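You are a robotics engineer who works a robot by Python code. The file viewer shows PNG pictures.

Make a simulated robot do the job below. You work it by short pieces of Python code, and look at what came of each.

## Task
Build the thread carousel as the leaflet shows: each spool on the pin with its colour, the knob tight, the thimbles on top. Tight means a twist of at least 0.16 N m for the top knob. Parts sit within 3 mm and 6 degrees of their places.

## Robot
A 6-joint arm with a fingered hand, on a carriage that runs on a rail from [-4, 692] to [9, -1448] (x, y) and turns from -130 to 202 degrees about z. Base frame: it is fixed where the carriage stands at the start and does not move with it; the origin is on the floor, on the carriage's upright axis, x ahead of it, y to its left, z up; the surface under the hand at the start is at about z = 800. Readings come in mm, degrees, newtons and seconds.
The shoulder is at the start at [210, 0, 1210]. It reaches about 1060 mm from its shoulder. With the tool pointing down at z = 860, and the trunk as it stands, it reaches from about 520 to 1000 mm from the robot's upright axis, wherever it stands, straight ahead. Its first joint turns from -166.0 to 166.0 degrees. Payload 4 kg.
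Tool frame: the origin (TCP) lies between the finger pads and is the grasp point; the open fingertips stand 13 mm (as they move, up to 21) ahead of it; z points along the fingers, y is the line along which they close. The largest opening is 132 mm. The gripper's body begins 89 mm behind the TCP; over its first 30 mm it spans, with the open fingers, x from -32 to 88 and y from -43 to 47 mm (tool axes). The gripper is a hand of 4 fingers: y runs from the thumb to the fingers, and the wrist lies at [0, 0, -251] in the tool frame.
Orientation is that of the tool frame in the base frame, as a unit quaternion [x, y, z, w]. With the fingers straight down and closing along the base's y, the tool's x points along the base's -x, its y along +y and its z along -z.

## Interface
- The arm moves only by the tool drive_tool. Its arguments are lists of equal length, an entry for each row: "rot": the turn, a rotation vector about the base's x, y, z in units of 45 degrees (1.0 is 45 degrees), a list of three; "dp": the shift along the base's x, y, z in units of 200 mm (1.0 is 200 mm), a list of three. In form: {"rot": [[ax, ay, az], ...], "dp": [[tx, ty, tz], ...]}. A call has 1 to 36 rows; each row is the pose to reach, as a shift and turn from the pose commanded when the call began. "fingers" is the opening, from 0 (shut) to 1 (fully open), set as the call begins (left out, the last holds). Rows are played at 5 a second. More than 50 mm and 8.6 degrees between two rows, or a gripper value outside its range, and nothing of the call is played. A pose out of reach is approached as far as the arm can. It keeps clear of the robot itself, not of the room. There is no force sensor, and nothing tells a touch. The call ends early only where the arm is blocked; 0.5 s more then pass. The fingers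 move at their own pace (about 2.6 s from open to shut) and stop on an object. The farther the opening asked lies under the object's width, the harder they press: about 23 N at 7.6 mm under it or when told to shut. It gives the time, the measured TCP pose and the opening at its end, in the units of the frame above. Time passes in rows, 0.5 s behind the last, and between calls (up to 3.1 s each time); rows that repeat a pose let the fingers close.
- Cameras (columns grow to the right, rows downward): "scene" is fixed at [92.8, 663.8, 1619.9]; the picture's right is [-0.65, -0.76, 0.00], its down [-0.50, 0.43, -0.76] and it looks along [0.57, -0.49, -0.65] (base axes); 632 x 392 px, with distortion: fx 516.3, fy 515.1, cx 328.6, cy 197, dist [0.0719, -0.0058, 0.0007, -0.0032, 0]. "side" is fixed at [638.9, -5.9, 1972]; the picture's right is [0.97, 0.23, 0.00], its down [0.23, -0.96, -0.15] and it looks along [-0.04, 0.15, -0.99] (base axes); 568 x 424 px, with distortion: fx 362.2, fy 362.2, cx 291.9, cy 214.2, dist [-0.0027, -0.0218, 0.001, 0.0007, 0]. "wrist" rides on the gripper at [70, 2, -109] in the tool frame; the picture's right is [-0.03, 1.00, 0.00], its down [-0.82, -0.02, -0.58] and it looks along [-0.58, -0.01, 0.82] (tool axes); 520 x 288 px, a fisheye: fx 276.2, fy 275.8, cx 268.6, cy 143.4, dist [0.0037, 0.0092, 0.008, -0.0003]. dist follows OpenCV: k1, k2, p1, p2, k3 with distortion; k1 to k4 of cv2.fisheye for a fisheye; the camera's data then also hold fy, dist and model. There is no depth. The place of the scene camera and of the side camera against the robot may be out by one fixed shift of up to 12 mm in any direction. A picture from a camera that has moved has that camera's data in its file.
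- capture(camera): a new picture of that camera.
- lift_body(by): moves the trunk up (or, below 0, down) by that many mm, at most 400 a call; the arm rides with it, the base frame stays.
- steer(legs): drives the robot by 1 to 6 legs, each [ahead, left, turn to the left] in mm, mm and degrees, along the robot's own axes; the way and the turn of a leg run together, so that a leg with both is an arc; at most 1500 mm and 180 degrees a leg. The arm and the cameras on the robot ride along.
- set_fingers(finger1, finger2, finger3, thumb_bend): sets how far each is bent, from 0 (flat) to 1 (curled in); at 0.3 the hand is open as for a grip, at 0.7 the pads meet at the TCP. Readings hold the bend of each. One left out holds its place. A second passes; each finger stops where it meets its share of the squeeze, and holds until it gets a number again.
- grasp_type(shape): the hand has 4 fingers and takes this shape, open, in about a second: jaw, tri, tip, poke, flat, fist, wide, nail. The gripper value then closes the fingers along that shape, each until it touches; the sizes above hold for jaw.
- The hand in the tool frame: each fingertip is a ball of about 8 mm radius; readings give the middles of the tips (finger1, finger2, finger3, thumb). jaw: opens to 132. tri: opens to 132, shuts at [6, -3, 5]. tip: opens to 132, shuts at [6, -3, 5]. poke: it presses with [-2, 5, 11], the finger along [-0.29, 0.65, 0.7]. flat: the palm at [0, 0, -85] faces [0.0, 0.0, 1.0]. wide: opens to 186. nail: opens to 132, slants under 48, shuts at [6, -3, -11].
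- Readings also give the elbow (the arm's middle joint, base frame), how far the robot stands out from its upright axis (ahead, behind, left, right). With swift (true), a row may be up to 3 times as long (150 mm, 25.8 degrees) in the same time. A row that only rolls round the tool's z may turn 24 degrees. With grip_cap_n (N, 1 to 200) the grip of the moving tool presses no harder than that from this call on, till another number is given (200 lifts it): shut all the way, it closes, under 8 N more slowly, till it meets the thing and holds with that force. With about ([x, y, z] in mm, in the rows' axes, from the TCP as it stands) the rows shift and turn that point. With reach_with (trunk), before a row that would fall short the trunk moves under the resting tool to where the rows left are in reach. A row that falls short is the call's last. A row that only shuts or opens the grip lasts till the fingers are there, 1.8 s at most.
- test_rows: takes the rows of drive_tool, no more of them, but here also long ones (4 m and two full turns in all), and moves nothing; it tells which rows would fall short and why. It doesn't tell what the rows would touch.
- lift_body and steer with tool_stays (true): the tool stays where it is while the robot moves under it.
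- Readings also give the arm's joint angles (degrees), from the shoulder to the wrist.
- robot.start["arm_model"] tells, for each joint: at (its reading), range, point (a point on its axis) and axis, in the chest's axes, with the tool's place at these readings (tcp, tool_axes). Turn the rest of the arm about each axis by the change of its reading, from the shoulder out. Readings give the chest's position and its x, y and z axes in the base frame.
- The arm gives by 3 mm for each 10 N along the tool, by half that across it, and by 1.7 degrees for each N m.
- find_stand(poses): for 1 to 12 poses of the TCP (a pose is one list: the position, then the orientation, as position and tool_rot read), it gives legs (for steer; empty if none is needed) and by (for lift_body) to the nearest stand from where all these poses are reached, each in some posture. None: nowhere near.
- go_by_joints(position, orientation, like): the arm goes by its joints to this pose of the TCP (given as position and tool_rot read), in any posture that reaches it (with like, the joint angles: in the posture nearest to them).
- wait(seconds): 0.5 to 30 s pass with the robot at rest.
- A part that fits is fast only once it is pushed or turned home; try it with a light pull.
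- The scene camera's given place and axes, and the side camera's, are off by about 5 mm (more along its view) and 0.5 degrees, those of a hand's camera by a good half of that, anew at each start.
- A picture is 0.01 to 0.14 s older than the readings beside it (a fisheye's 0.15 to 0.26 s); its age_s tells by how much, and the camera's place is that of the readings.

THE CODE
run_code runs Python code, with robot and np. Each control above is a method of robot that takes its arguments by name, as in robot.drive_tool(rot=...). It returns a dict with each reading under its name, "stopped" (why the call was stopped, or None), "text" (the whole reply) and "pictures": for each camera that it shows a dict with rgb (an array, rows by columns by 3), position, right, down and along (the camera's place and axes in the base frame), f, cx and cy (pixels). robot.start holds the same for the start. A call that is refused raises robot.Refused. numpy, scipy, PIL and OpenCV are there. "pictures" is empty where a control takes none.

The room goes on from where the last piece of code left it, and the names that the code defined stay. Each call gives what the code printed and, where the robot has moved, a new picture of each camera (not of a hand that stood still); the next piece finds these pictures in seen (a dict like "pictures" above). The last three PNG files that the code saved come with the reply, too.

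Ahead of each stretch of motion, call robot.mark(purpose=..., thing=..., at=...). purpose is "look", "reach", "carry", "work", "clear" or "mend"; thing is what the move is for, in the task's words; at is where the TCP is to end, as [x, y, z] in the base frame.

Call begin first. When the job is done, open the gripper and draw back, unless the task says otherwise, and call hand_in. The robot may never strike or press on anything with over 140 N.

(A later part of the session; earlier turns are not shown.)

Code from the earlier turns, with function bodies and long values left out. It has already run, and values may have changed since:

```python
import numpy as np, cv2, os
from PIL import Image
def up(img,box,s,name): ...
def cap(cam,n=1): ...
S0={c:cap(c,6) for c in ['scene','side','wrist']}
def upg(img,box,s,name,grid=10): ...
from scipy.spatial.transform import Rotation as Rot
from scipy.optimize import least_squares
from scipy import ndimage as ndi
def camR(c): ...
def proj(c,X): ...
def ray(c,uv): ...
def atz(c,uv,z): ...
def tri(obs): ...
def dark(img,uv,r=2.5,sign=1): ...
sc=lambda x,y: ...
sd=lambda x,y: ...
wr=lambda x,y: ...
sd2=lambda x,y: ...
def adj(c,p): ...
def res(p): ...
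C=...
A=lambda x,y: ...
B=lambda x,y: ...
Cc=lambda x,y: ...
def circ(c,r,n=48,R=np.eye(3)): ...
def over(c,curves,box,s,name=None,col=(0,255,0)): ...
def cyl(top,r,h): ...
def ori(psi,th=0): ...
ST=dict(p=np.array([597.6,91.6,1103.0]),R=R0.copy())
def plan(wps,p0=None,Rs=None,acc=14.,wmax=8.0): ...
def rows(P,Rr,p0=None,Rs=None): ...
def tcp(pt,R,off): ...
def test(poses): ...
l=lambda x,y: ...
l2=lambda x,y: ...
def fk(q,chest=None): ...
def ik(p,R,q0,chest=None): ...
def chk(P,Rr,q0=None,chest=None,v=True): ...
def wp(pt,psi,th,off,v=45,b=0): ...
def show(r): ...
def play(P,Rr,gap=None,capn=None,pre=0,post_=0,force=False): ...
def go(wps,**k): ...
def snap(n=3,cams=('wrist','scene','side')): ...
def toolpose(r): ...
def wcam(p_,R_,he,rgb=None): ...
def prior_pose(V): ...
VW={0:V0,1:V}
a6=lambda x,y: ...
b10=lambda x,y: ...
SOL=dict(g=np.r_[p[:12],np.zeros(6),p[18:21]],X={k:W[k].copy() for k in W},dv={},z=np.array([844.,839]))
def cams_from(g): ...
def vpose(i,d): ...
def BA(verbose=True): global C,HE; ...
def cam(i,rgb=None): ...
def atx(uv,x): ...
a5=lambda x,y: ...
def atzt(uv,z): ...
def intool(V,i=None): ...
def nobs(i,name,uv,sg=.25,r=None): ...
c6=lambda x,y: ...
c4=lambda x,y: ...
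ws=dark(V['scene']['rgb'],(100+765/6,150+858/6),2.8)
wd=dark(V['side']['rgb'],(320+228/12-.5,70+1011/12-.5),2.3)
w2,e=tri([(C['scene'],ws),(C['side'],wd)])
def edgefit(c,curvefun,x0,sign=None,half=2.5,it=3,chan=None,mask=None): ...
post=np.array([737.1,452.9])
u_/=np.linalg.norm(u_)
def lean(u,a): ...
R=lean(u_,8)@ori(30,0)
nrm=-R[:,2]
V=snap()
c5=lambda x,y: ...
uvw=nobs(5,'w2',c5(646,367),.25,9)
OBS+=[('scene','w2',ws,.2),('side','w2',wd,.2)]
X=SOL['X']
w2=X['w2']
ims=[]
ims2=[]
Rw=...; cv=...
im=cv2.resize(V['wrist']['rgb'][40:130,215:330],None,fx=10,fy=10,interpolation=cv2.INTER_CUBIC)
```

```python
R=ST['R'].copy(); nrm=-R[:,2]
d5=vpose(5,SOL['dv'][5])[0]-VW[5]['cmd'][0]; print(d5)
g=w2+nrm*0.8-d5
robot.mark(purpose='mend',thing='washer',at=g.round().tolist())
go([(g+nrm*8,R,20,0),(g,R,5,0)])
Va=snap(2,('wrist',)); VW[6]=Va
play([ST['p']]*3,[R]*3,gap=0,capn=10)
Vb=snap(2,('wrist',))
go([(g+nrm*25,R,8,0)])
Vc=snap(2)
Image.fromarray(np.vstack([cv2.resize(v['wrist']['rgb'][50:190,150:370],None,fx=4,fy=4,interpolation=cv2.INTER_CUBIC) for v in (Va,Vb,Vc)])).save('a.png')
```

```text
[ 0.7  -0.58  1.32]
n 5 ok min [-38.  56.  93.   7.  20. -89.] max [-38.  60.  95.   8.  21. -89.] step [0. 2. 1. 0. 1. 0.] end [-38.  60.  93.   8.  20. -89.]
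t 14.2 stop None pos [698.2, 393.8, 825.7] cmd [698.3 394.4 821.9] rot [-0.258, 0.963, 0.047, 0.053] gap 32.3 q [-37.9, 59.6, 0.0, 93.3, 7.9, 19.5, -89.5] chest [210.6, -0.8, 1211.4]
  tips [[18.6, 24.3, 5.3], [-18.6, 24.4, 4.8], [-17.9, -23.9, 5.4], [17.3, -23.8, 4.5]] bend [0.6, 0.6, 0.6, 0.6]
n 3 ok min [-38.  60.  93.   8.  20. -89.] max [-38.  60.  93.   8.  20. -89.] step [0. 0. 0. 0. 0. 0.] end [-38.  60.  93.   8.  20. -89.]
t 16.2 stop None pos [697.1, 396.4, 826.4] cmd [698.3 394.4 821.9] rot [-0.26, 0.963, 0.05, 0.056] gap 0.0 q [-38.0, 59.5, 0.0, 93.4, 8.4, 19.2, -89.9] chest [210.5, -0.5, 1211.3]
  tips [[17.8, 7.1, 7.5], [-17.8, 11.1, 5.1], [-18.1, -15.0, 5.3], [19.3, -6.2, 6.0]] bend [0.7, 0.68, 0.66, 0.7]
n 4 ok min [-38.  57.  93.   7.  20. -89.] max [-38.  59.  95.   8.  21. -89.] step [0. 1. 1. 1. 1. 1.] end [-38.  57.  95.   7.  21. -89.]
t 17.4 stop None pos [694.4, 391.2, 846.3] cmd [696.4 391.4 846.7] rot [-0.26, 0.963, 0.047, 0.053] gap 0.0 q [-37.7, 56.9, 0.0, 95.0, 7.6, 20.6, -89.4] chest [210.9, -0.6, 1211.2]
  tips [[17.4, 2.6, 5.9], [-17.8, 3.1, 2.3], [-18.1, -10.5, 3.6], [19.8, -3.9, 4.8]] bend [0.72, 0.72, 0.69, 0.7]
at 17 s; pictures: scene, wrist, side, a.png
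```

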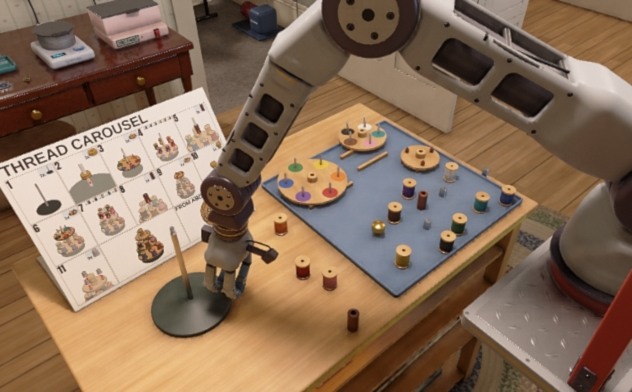

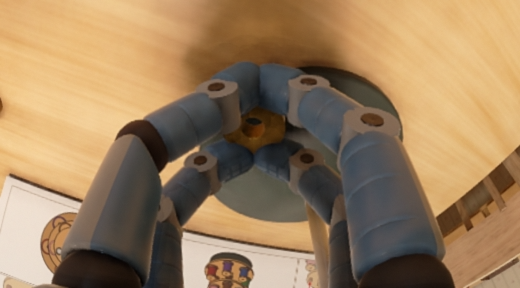

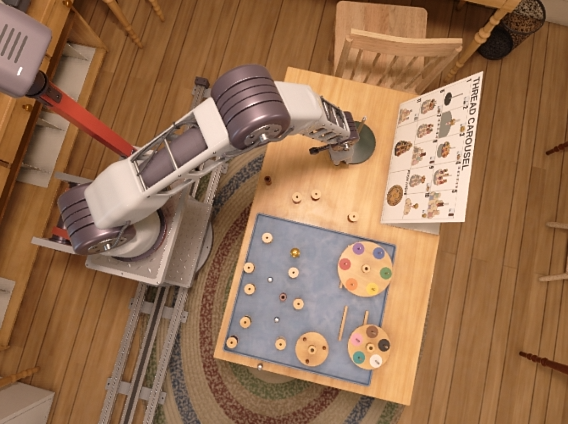

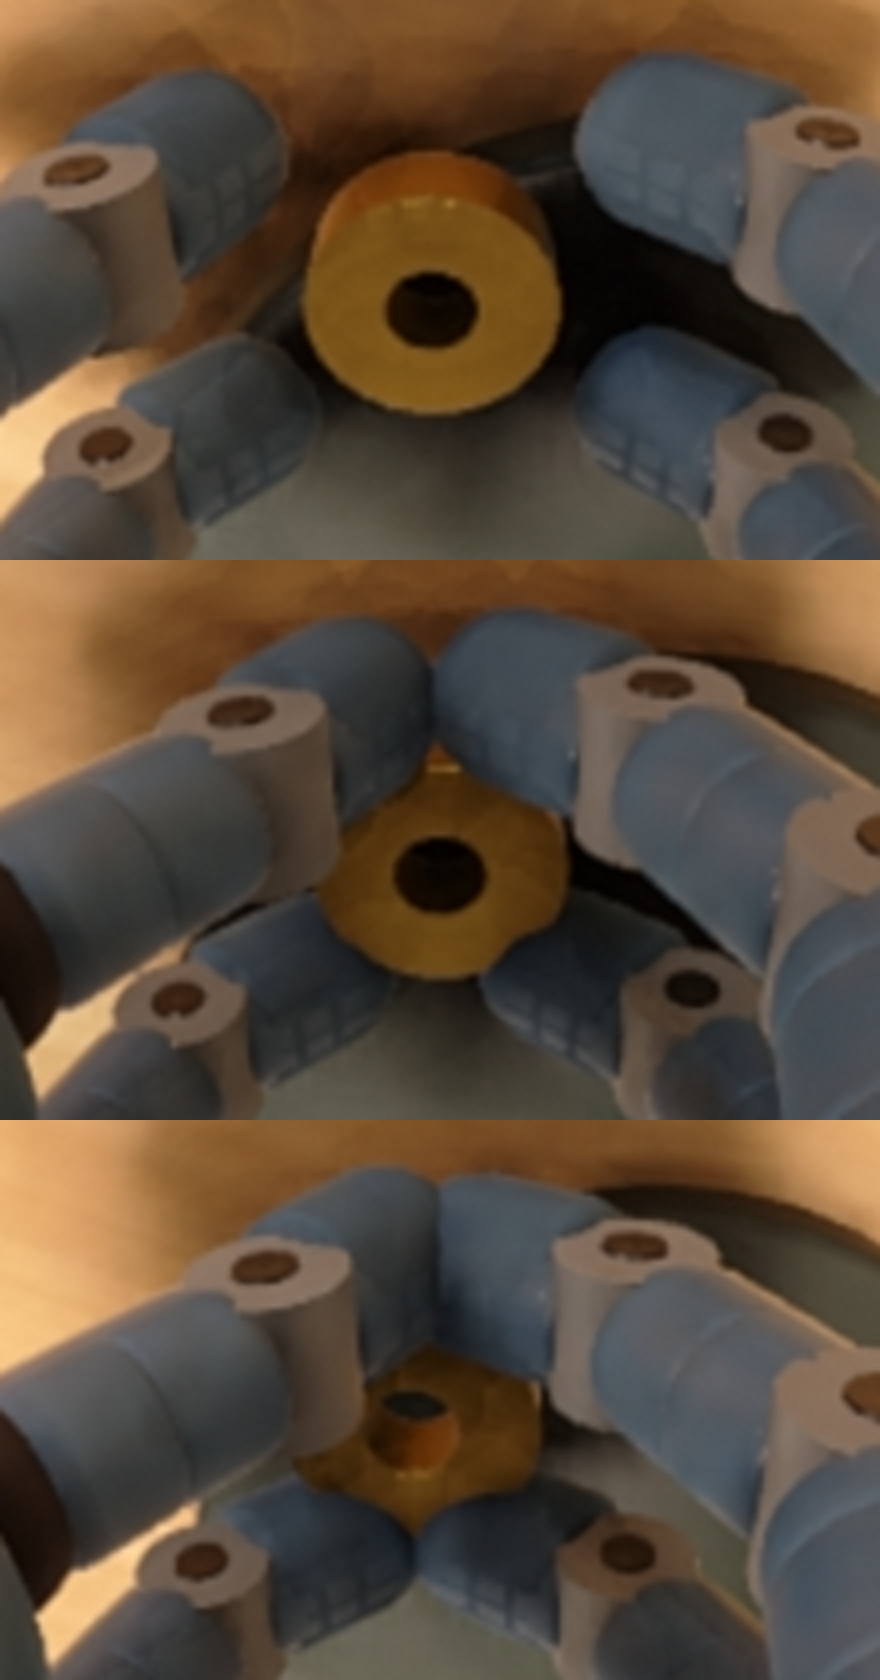

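```python
Vc=snap(6); VW[7]=Vc
im=cv2.resize(Vc['wrist']['rgb'][60:180,190:330],None,fx=9,fy=9,interpolation=cv2.INTER_CUBIC); Image.fromarray((255*(im/255.)**.6).astype(np.uint8)).save('a.png')
sc4=cap('scene',4)
upg(sc4['rgb'],(190,250,270,320),16,'b.png')
cT=wcam(np.zeros(3),np.eye(3),HE)
uva=dark(Va['wrist']['rgb'],(150+432/4,50+310/4),11.5); print(uva)
for z in [-2,0,2,4,6,8]:
    P0=atz(cT,uva,z); print(z,P0,np.ptp(proj(cT,circ(P0,15.1))[:,0]))
pa,Ra=prior_pose(Va); print(Ra.T@(w2-pa), Ra.T@(w2-Va['cmd'][0]))
```

```text
[257.65 126.94]
-2 [ 2.34 -0.5  -2.  ] 66.59410918037949
0 [ 1.1  -0.61  0.  ] 65.36668943825535
2 [-0.14 -0.73  2.  ] 64.18349914685368
4 [-1.39 -0.85  4.  ] 63.04220008750332
6 [-2.63 -0.97  6.  ] 61.94061531927332
8 [-3.87 -1.08  8.  ] 60.876715566217285
[-0.85 -0.44  2.15] [-0.48 -0.77 -0.52]
at 17 s; pictures: a.png, b.png
```

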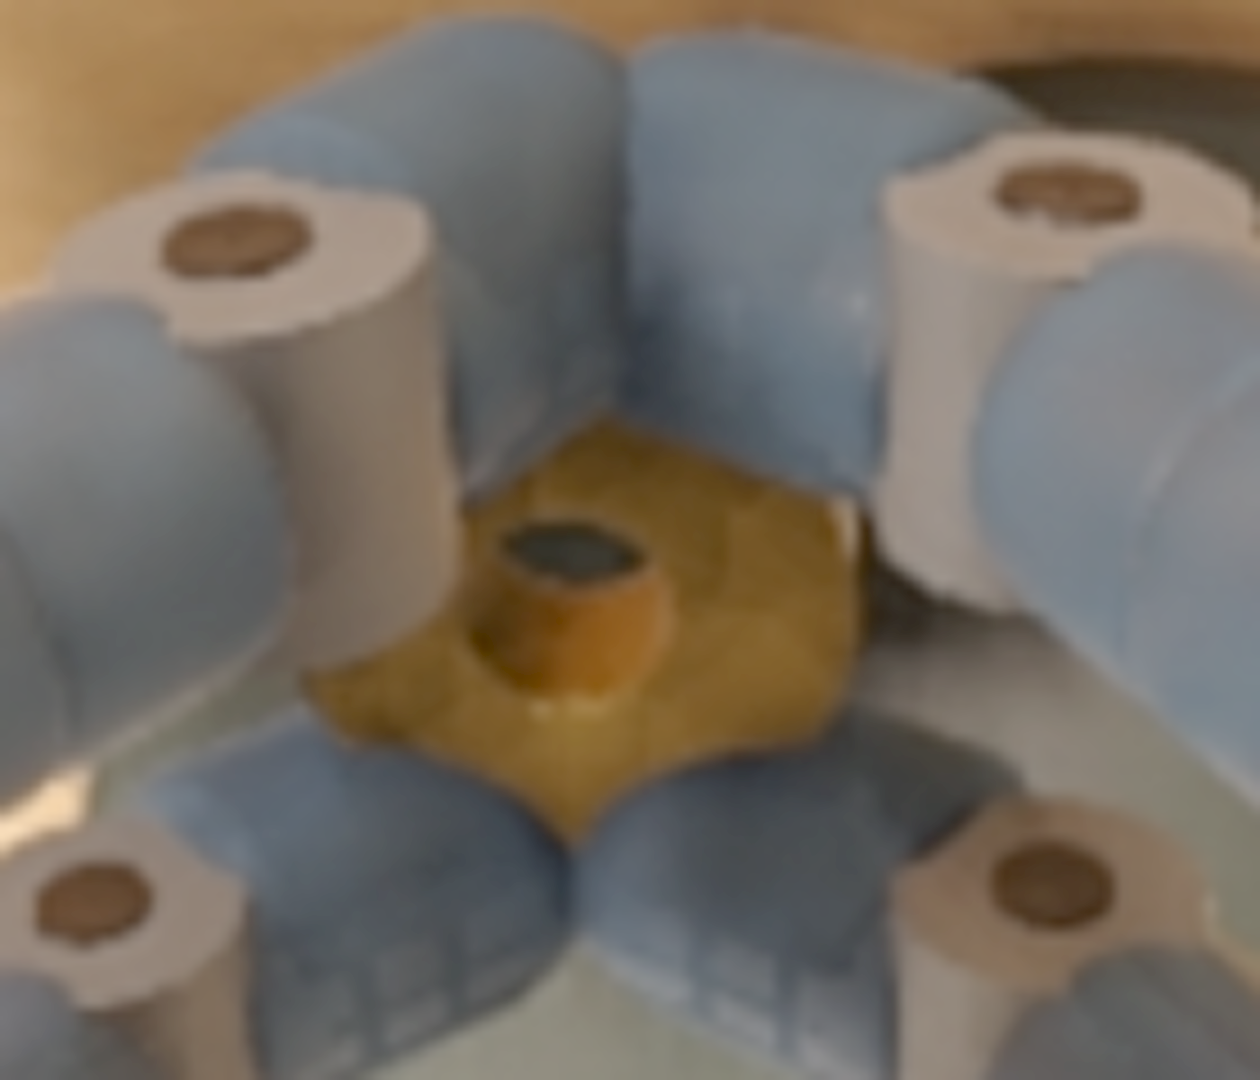

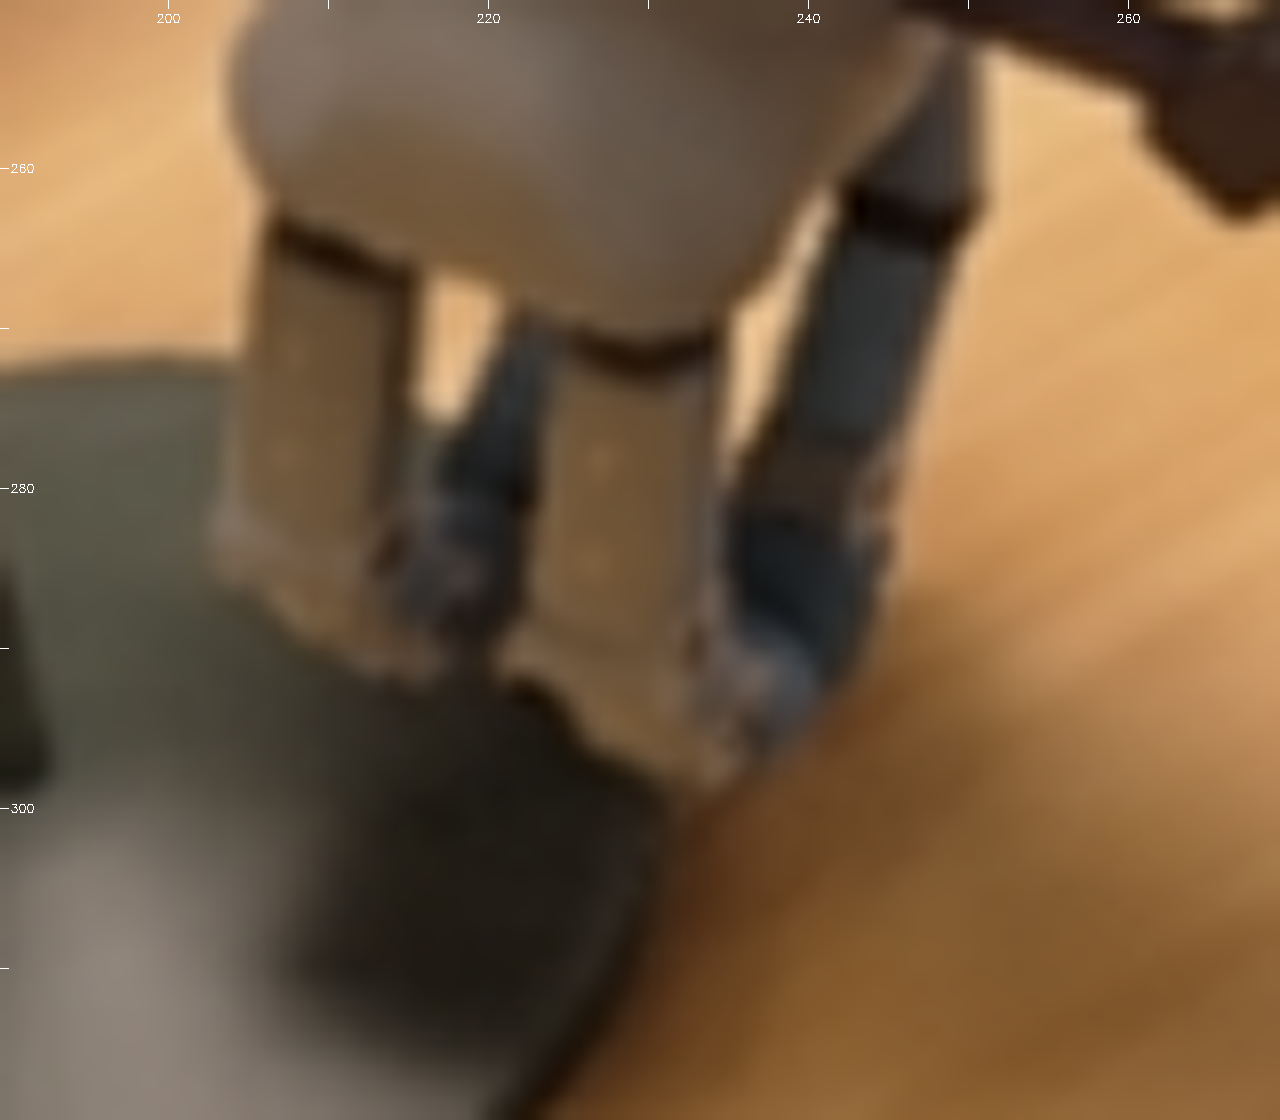

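```python
offw=np.array([-0.4,-2.8,14.3])
R1=ori(30,0)
tg=tcp([*post,1024],R1,offw)
robot.mark(purpose='carry',thing='washer',at=[*tg[:2].round().tolist(),934])
go([(ST['p']+nrm*175,R,32,30),(np.r_[(ST['p']+nrm*175)[:2]*.6+tg[:2]*.4,1048],R1,25,20),(tg,R1,20,0)])
V=snap(4); VW[8]=V
pt,Rt=prior_pose(V)
cv=[circ([*post,810],75),circ([*post,821],5),circ([*post,900],5),circ([*post,997],5),circ([*post,1011],3),circ(pt+Rt@[-.4,-2.8,2.3],15.1),circ(pt+Rt@[-.4,-2.8,2.3],5.4)]
over(cam(8),cv,(160,0,360,180),7,'a.png'); over(V['scene'],cv,(140,190,210,260),14,'b.png')
```

```text
n 12 ok min [-41.  39.  71.   0.  21. -89.] max [-37.  56. 101.   7.  59. -79.] step [1. 4. 8. 2. 9. 3.] end [-41.  50.  71.   0.  59. -79.]
t 20.2 stop None pos [734.7, 456.3, 1038.0] cmd [ 735.4  455.1 1038.3] rot [-0.26, 0.966, -0.001, 0.002] gap 0.0 q [-41.0, 50.4, 0.0, 70.7, -0.1, 58.8, -79.0] chest [211.0, -0.5, 1211.2]
  tips [[18.7, 3.4, 6.5], [-17.8, 3.1, 2.3], [-18.1, -10.5, 3.6], [20.5, -1.3, 4.6]] bend [0.71, 0.73, 0.7, 0.7]
at 20 s; pictures: scene, wrist, side, a.png, b.png
```

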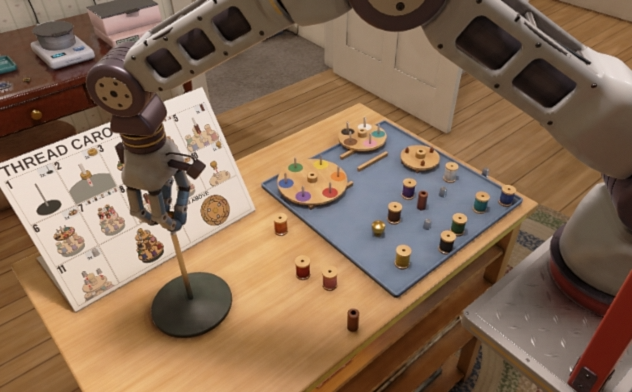

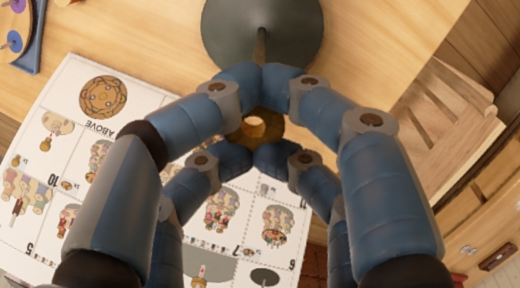

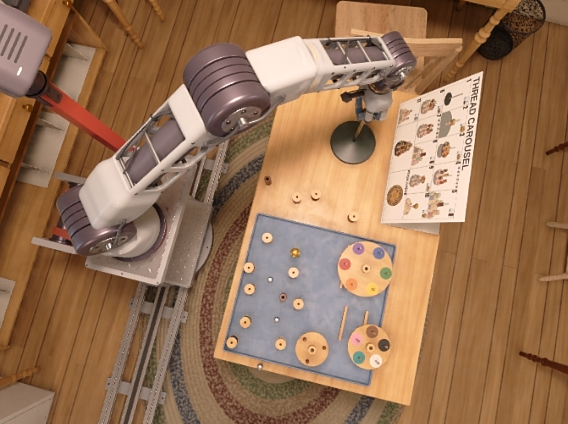

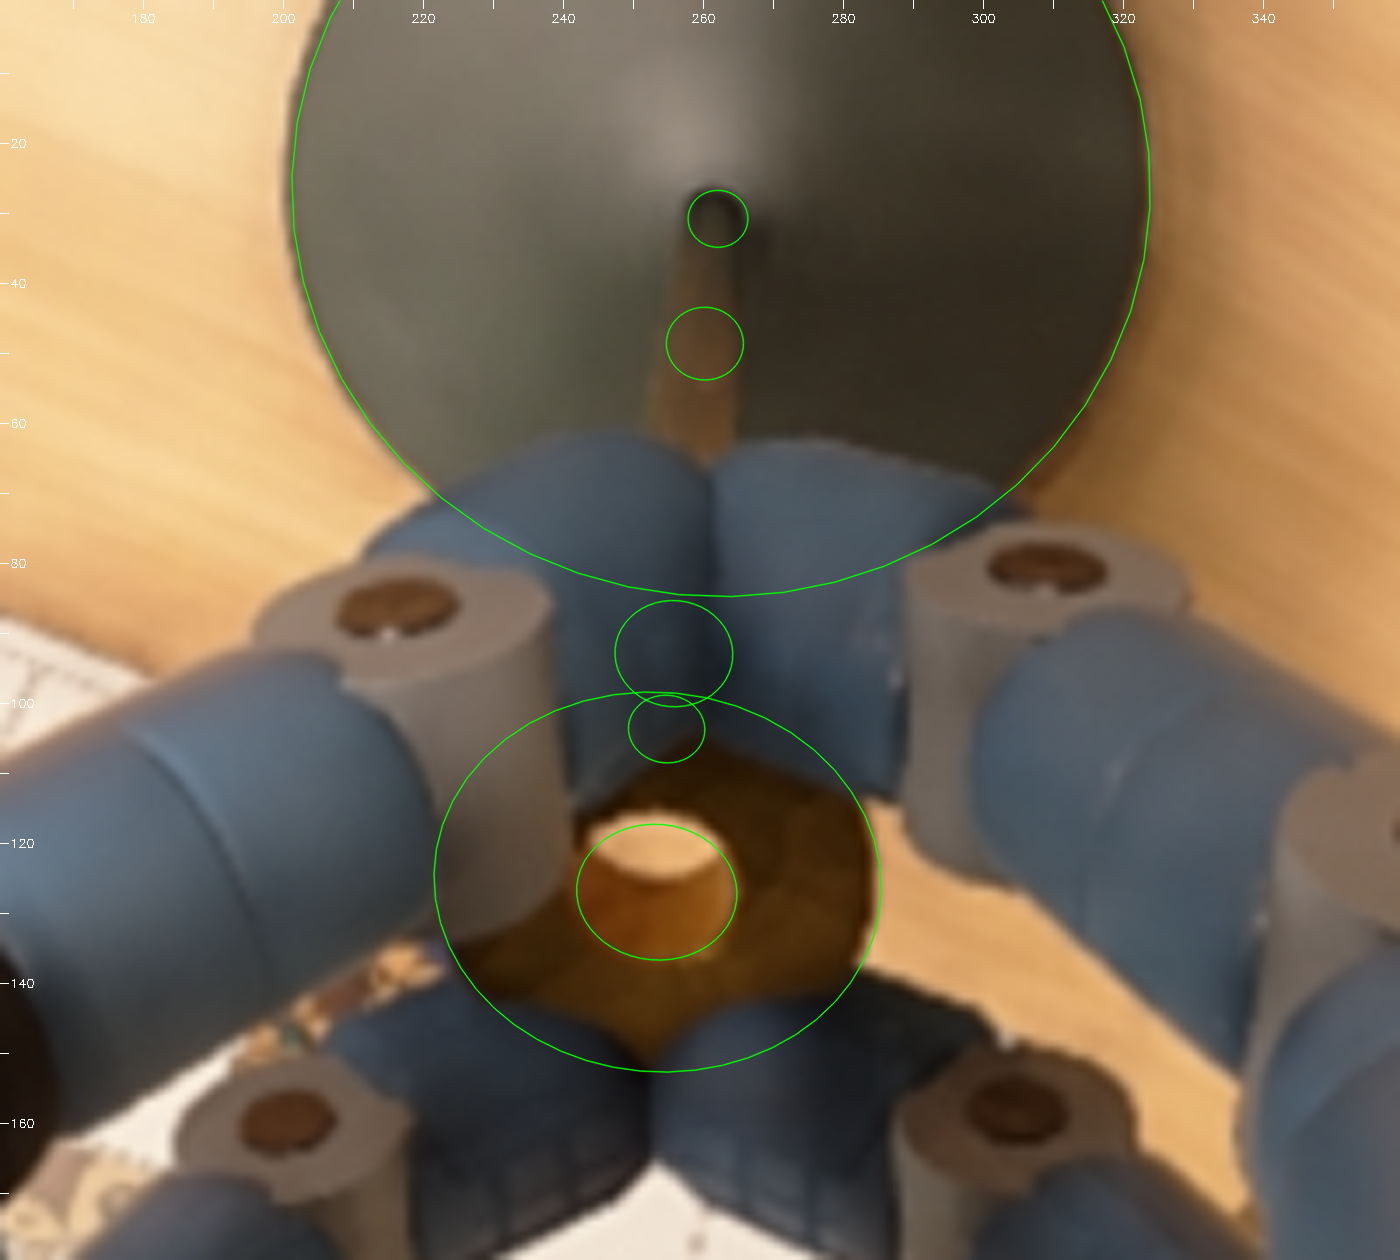

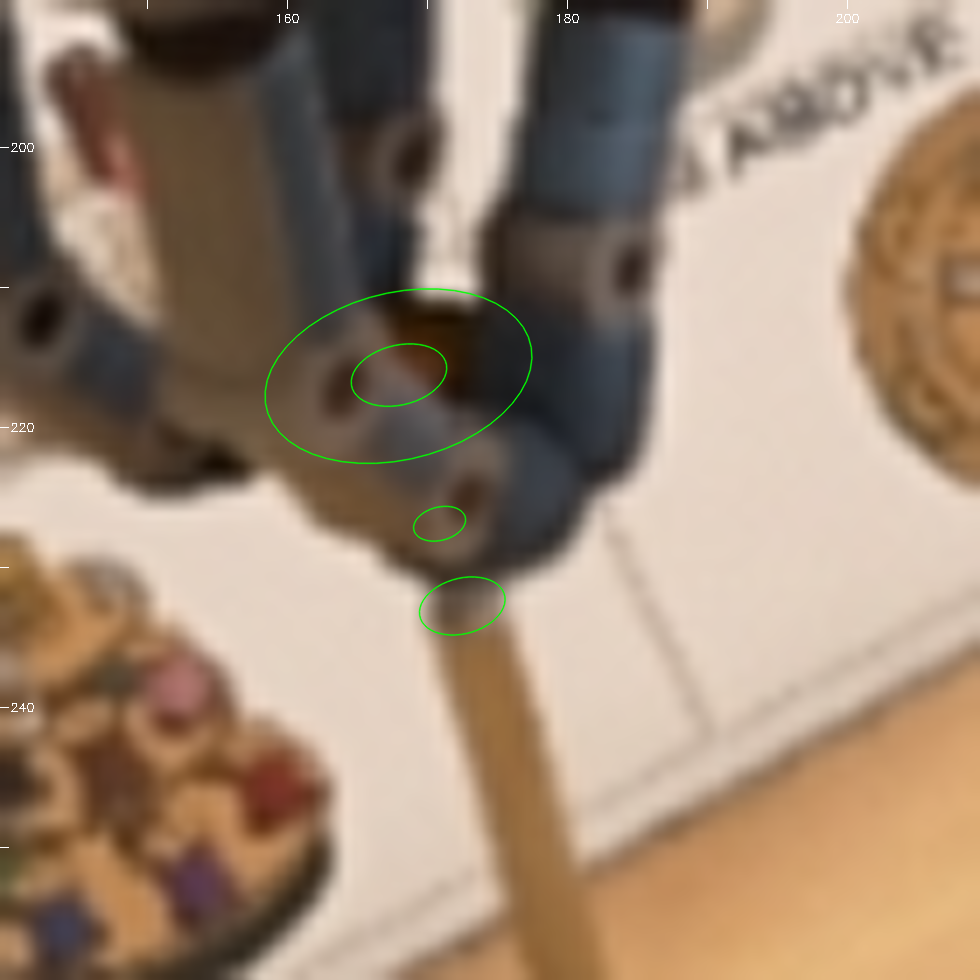

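```python
offw=np.array([-1.7,-2.7,15])
tg=tcp([*post,1016],R1,offw)-np.array([-.2,.3,0])
go([(tg,R1,6,3),(np.r_[tg[:2],1004],R1,6,0)])
V=snap(3); VW[9]=V
over(cam(9),[circ([*post,810],75),circ([*post,821],5),circ([*post,900],5),circ([*post,1011],3)],(160,0,360,180),6,'a.png')
```

```text
n 6 ok min [-41.  51.  71.   0.  55. -79.] max [-41.  53.  72.   0.  58. -79.] step [0. 0. 0. 0. 1. 0.] end [-41.  53.  72.   0.  55. -79.]
t 21.9 stop None pos [734.6, 453.5, 1004.8] cmd [ 734.5  454.1 1004. ] rot [-0.26, 0.966, -0.001, 0.002] gap 0.0 q [-40.9, 52.5, 0.0, 72.1, -0.1, 55.3, -79.2] chest [211.0, -0.6, 1211.2]
  tips [[18.7, 3.4, 6.5], [-18.2, 2.5, 3.1], [-18.1, -10.5, 3.6], [19.8, -2.4, 4.1]] bend [0.71, 0.73, 0.7, 0.7]
at 22 s; pictures: scene, wrist, side, a.png
```

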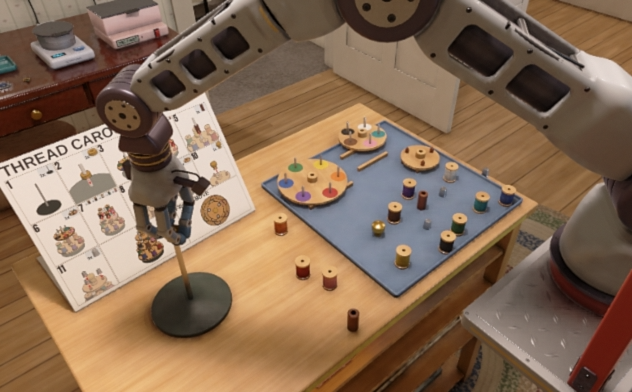

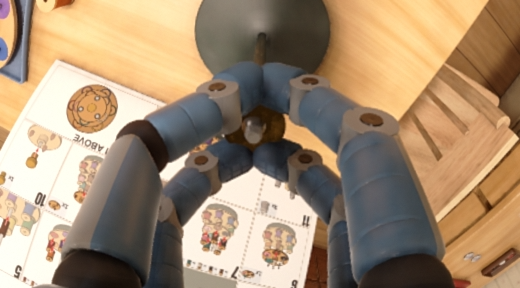

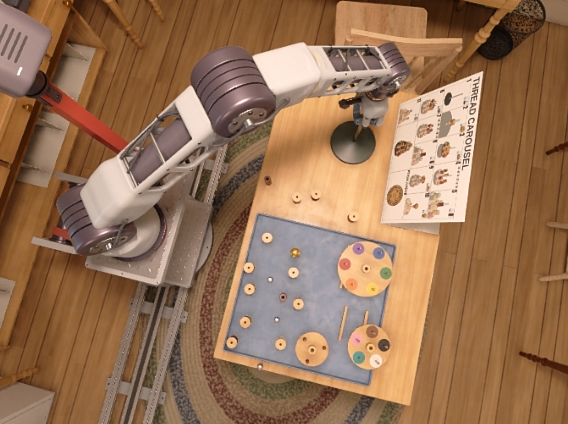

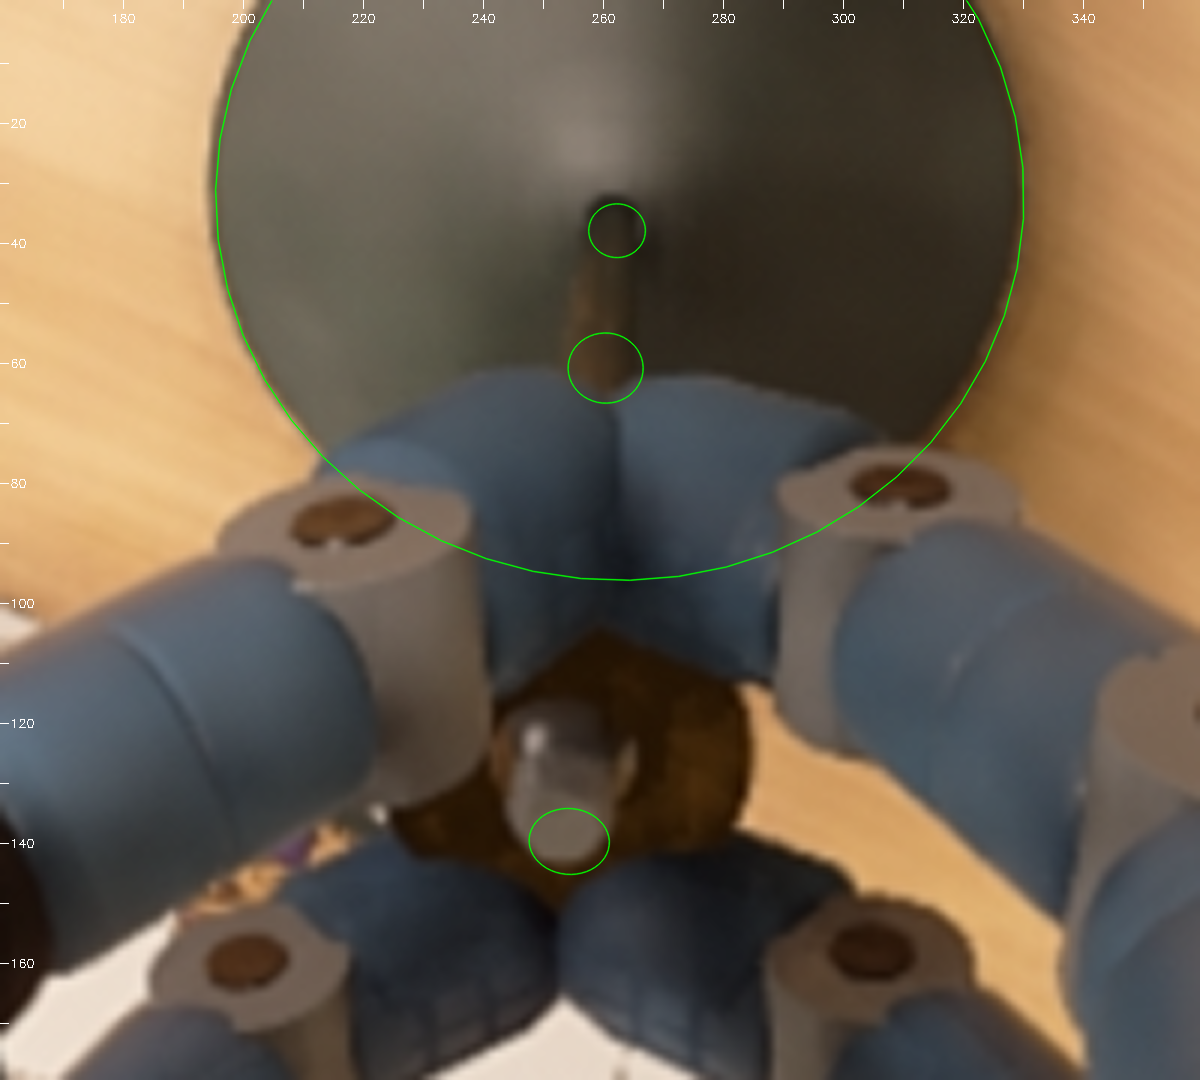

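```python
xy=ST['p'][:2]+(R1@np.array([.5,-.2,0]))[:2]*-1
go([(np.r_[xy,935],R1,16,0)])
Vx=snap(2); VW[10]=Vx
robot.mark(purpose='clear',thing='washer',at=[*xy.round().tolist(),1040])
play([ST['p']]*2,[R1]*2,gap=36,capn=200)
Vy=snap(2,('wrist','scene'))
T1=SOL['X']['T1']; print(T1)
robot.mark(purpose='reach',thing='large tier',at=(T1+[0,0,0]).round().tolist())
R2=ori(0,0)
go([(np.r_[xy,1062],R1,40,22),(T1+[-20,90,150],ori(5,0),45,100),(T1+[0,0,36],R2,35,0)])
V=snap(3); VW[11]=V
cv=cyl(T1,13,16)+[circ(T1,5.4),circ(T1-[0,0,16],86)]
over(cam(11),cv,(60,0,460,288),3,'a.png'); upg(V['scene']['rgb'],(140,215,250,345),8,'b.png')
Image.fromarray(np.vstack([cv2.resize(v['wrist']['rgb'][0:288,130:390],None,fx=3,fy=3,interpolation=cv2.INTER_CUBIC) for v in (Vx,Vy)])).save('c.png')
```

```text
n 6 ok min [-41.  53.  72.   0.  50. -79.] max [-41.  58.  72.   0.  55. -79.] step [0. 1. 0. 0. 1. 0.] end [-41.  58.  72.   0.  50. -79.]
t 23.5 stop None pos [735.3, 454.2, 934.9] cmd [734.8 454.5 935. ] rot [-0.26, 0.966, -0.001, 0.002] gap 0.0 q [-40.9, 58.2, 0.0, 72.3, -0.1, 49.5, -79.2] chest [211.0, -0.6, 1211.2]
  tips [[18.7, 3.4, 6.5], [-18.2, 2.5, 3.1], [-18.1, -10.5, 3.6], [19.8, -2.4, 4.1]] bend [0.71, 0.73, 0.7, 0.7]
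n 2 ok min [-41.  58.  72.   0.  50. -79.] max [-41.  58.  72.   0.  50. -79.] step [0. 0. 0. 0. 0. 0.] end [-41.  58.  72.   0.  50. -79.]
t 24.6 stop None pos [735.2, 454.1, 935.1] cmd [734.8 454.5 935. ] rot [-0.26, 0.966, -0.001, 0.002] gap 36.1 q [-40.9, 58.1, 0.0, 72.4, -0.1, 49.4, -79.2] chest [210.9, -0.6, 1211.2]
  tips [[17.6, 26.8, 6.2], [-19.0, 26.7, 5.5], [-17.8, -26.9, 4.5], [18.2, -25.6, 5.4]] bend [0.59, 0.59, 0.59, 0.59]
[860.36  48.9  840.68]
n 17 ok min [-41.  45.  71.   0.  39. -86.] max [ -4.  59.  86.   0.  59. -79.] step [4. 3. 4. 0. 4. 1.] end [ -4.  59.  82.   0.  39. -86.]
t 28.4 stop None pos [859.6, 49.0, 876.6] cmd [860.4  48.9 876.7] rot [0.0, 1.0, 0.0, 0.0] gap 35.8 q [-4.3, 58.9, 0.0, 82.2, 0.0, 38.9, -85.7] chest [210.9, -0.6, 1211.2]
  tips [[17.7, 26.3, 4.3], [-19.0, 26.7, 5.5], [-17.6, -25.8, 5.1], [18.8, -25.6, 4.8]] bend [0.59, 0.59, 0.59, 0.59]
at 28 s; pictures: scene, wrist, side, a.png, b.png, c.png
```

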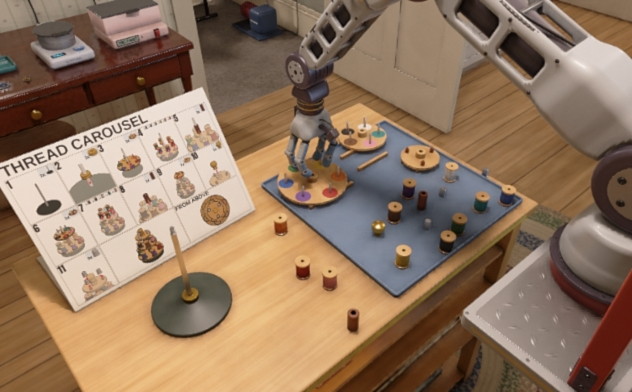

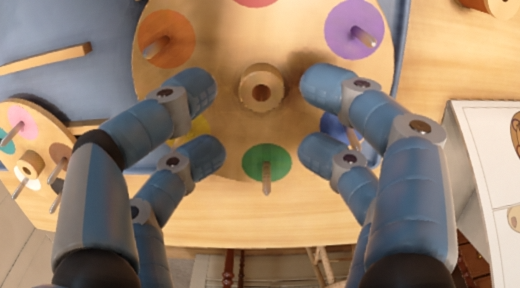

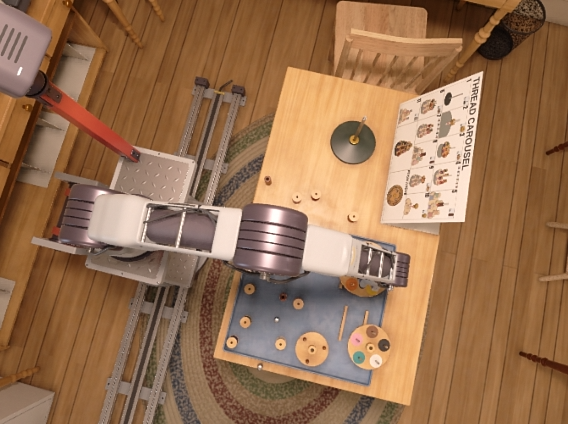

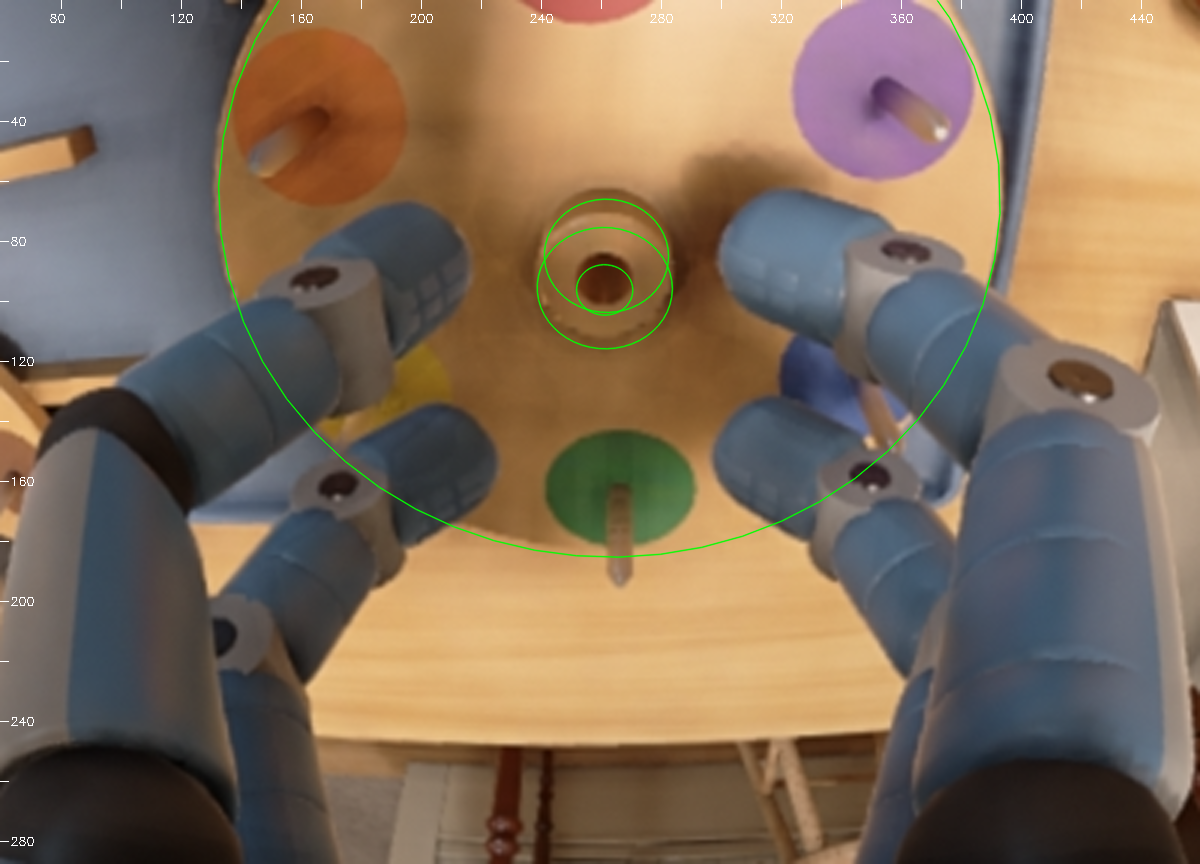

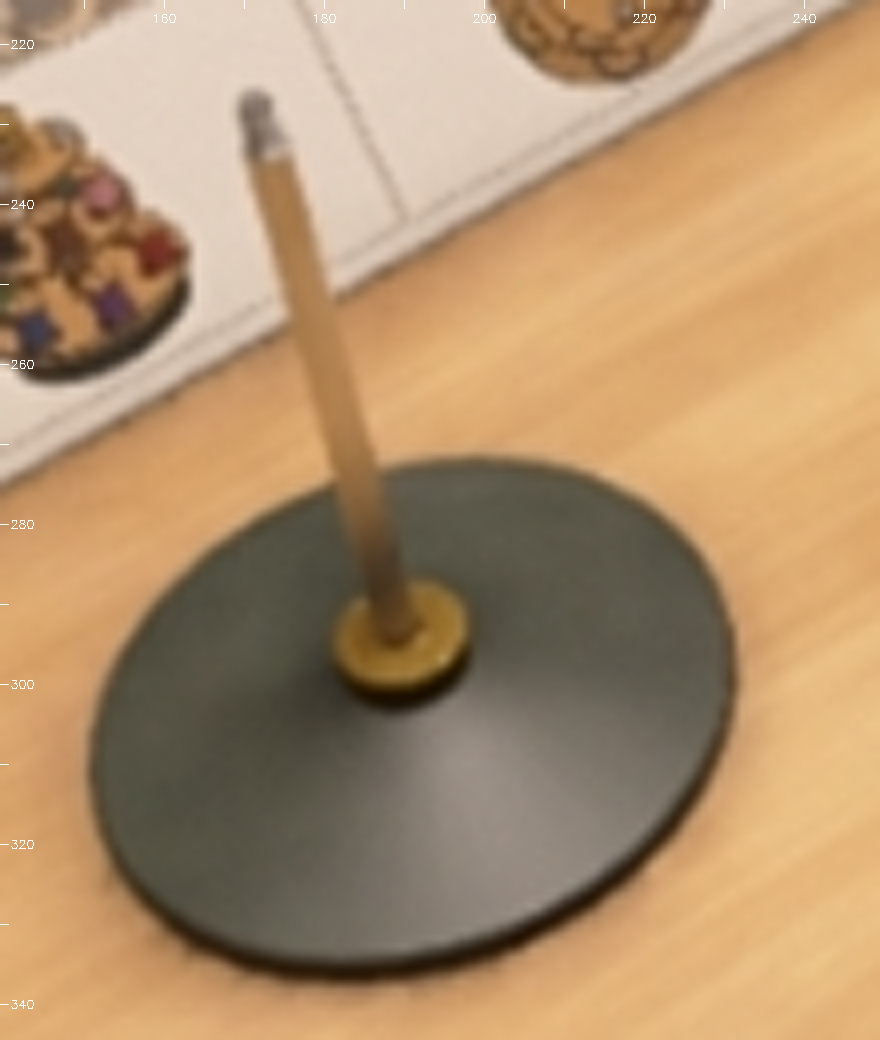

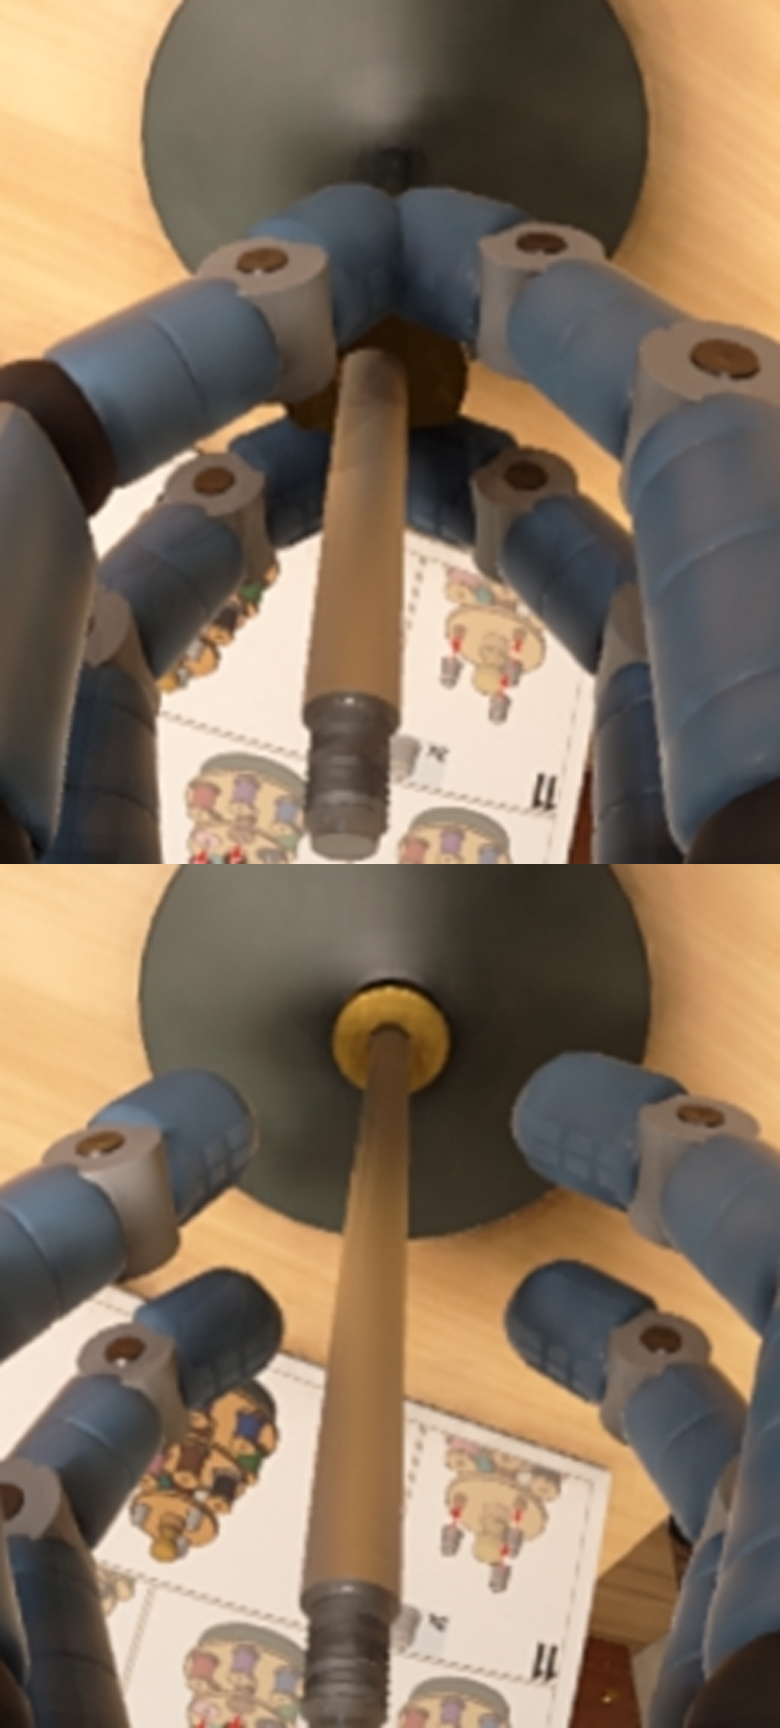

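```python
def edges(c,Pn,half=2.5):
    g=c['rgb'].astype(float); uv=proj(c,Pn); T=np.gradient(uv,axis=0); N=np.c_[T[:,1],-T[:,0]]; N/=np.linalg.norm(N,axis=1)[:,None]
    ss=np.arange(-half,half+.01,.25); pts=uv[:,None]+ss[None,:,None]*N[:,None]
    pr=np.stack([ndi.map_coordinates(g[...,k],[pts[...,1],pts[...,0]],order=1,mode='nearest') for k in range(3)],-1)
    pr=ndi.gaussian_filter1d(pr,2,axis=1,mode='nearest'); d=np.linalg.norm(np.gradient(pr,axis=1),axis=-1)
    w=np.clip(d-.6*d.max(1,keepdims=True),0,None); o=(w*ss).sum(1)/(w.sum(1)+1e-9)
    H,Wd=g.shape[:2]; ok=(uv[:,0]>2)&(uv[:,0]<Wd-3)&(uv[:,1]>2)&(uv[:,1]<H-3)&(d.max(1)>1.0)&(np.abs(o)<half-.4)
    return uv+o[:,None]*N,N,ok
def cfit(c,cen,r,half=3,fix_r=False,R=np.eye(3),arc=None,freez=False):
    cen=np.array(cen,float)
    def curve(x):
        Pn=circ([x[0],x[1],x[2] if freez else cen[2]],r if (fix_r or freez) else x[2],96,R)
        return Pn
    x=np.r_[cen[:2],cen[2] if freez else r]
    for h in [half,max(half*.7,1.8),1.8]:
        tg,N,ok=edges(c,curve(x),h)
        if arc is not None: ok&=arc(proj(c,curve(x)))
        s=least_squares(lambda y:np.r_[((proj(c,curve(y))-tg)*N).sum(1)[ok],1e-3*(y[2]-x[2])],x,loss='cauchy',f_scale=.3); x=s.x
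    return np.r_[x[:2],x[2] if freez else cen[2]],(r if freez or fix_r else x[2]),np.median(np.abs(s.fun)),ok.mean()
cols1=['green','blue','purple','red','orange','yellow']
for j,k in enumerate(cols1): SOL['X']['d_'+k]=np.r_[T1[:2]+65.3*np.array([np.cos(np.radians(.9+60*j)),np.sin(np.radians(.9+60*j))]),824.7]
X=SOL['X']
def cobs(i,name,r,sg,rgb=None,shift=(0,0,0),**k):
    c=cam(i,rgb); cen,rr,e,f=cfit(c,X[name]+shift,r,**k); print(i,name,cen-X[name],round(rr,2),round(e,2),round(f,2)); OBS.append((i,name,proj(c,cen)[0],sg))
for k in cols1:
    cobs('side','d_'+k,17.5,.15,S0['side']['rgb'],half=2); cobs('scene','d_'+k,17.5,.2,S0['scene']['rgb'],half=2); cobs(0,'d_'+k,17.5,.2,half=2)
for k in ['orange','purple','green']: cobs(11,'d_'+k,17.5,.25,shift=(-2,0,0))
for k in ['blue','green']: cobs(4,'d_'+k,17.5,.3,half=2)
cobs(11,'T1',5.4,.25,shift=(-2,0,0))
# post tip seen from the washer views
cobs(9,'ptop',3,.4,shift=(-.7,-.7,0))
BA(); X=SOL['X']
for k in ['T1','ptop','w2']+['d_'+k for k in cols1]: print(k,X[k])
```

```text
side d_green [0.05 0.36 0.  ] 18.51 0.06 1.0
scene d_green [ 0.42 -0.4   0.  ] 18.48 0.07 1.0
0 d_green [-0.18  0.21  0.  ] 18.45 0.07 1.0
side d_blue [-0.52  0.22  0.  ] 18.42 0.07 1.0
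scene d_blue [-0.34 -0.64  0.  ] 18.0 0.08 1.0
0 d_blue [-0.75 -0.06  0.  ] 18.26 0.09 1.0
side d_purple [-0.96  0.7   0.  ] 18.94 0.16 1.0
scene d_purple [-0.36 -0.33  0.  ] 18.47 0.07 0.97
0 d_purple [-0.45 -0.1   0.  ] 18.66 0.1 1.0
side d_red [-0.46 -0.09  0.  ] 18.82 0.08 1.0
scene d_red [-0.18 -0.37  0.  ] 18.57 0.07 1.0
0 d_red [-0.03 -0.08  0.  ] 18.53 0.13 1.0
side d_orange [-0.67 -1.03  0.  ] 19.42 0.19 1.0
scene d_orange [-0.24 -1.36  0.  ] 19.32 0.08 1.0
0 d_orange [-0.22 -0.51  0.  ] 19.08 0.12 1.0
side d_yellow [ 1.23 -0.68  0.  ] 19.55 0.14 1.0
scene d_yellow [ 1.11 -1.48  0.  ] 19.31 0.18 1.0
0 d_yellow [ 0.73 -0.54  0.  ] 19.52 0.14 1.0
11 d_orange [-2.3  -0.54  0.  ] 19.07 0.11 1.0
11 d_purple [-2.81  0.05  0.  ] 18.95 0.08 0.86
11 d_green [-2.04  0.15  0.  ] 18.94 0.09 1.0
4 d_blue [-0.08  0.32  0.  ] 18.32 0.07 1.0
4 d_green [0.15 0.21 0.  ] 18.21 0.06 1.0
11 T1 [-2.33 -0.02  0.  ] 5.42 0.09 1.0
9 ptop [-0.49  0.05  0.  ] 3.2 0.16 0.98
cost 22.99326127463178 n 257 HE [-1.5   4.41  0.34 -0.13 -0.02 -0.01] sd [0.5  0.26 0.9  0.08 0.09 0.09] z [846.55 840.94] [0.9  0.78] t [  9.1   44.7  -13.26  52.47 -45.55]
g [-0.63  1.13  3.74  0.06  0.26 -0.21 -0.75 -1.18 -1.79 -0.01 -0.13  0.01 -1.5   4.41  0.34 -0.13 -0.02 -0.01 -3.2  -0.1   3.89]
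 view 0 [-0.35 -0.09 -0.42  0.02  0.05 -0.05] vs cmd [ 0.01 -0.22 -0.24]
 view 1 [ 0.02 -0.05  0.09 -0.06 -0.   -0.03] vs cmd [-0.21  0.57  0.43]
 view 2 [-0.32 -0.01  0.14 -0.02  0.    0.04] vs cmd [-0.65  0.45  1.22]
 view 4 [-0.25 -0.18 -0.46  0.03  0.   -0.02] vs cmd [-0.11 -0.86 -0.52]
 view 5 [ 0.09  0.29  0.14  0.01 -0.    0.  ] vs cmd [ 0.52 -0.59  1.22]
 view 9 [ 0.14 -0.1   0.06  0.    0.   -0.  ] vs cmd [ 0.17 -0.45  0.91]
 view 11 [ 0.84  0.15  0.37  0.01  0.   -0.01] vs cmd [0.21 0.05 0.63]
T1 [859.37  49.01 840.7 ]
ptop [ 737.04  451.91 1010.61]
w2 [698.98 393.88 822.59]
d_green [924.79  50.14 824.88]
d_blue [890.84 105.92 824.72]
d_purple [825.07 105.12 825.42]
d_red [793.93  47.98 825.15]
d_orange [827.28  -8.65 824.98]
d_yellow [893.98  -7.79 824.66]
at 28 s; pictures: none, as the robot has not moved
```

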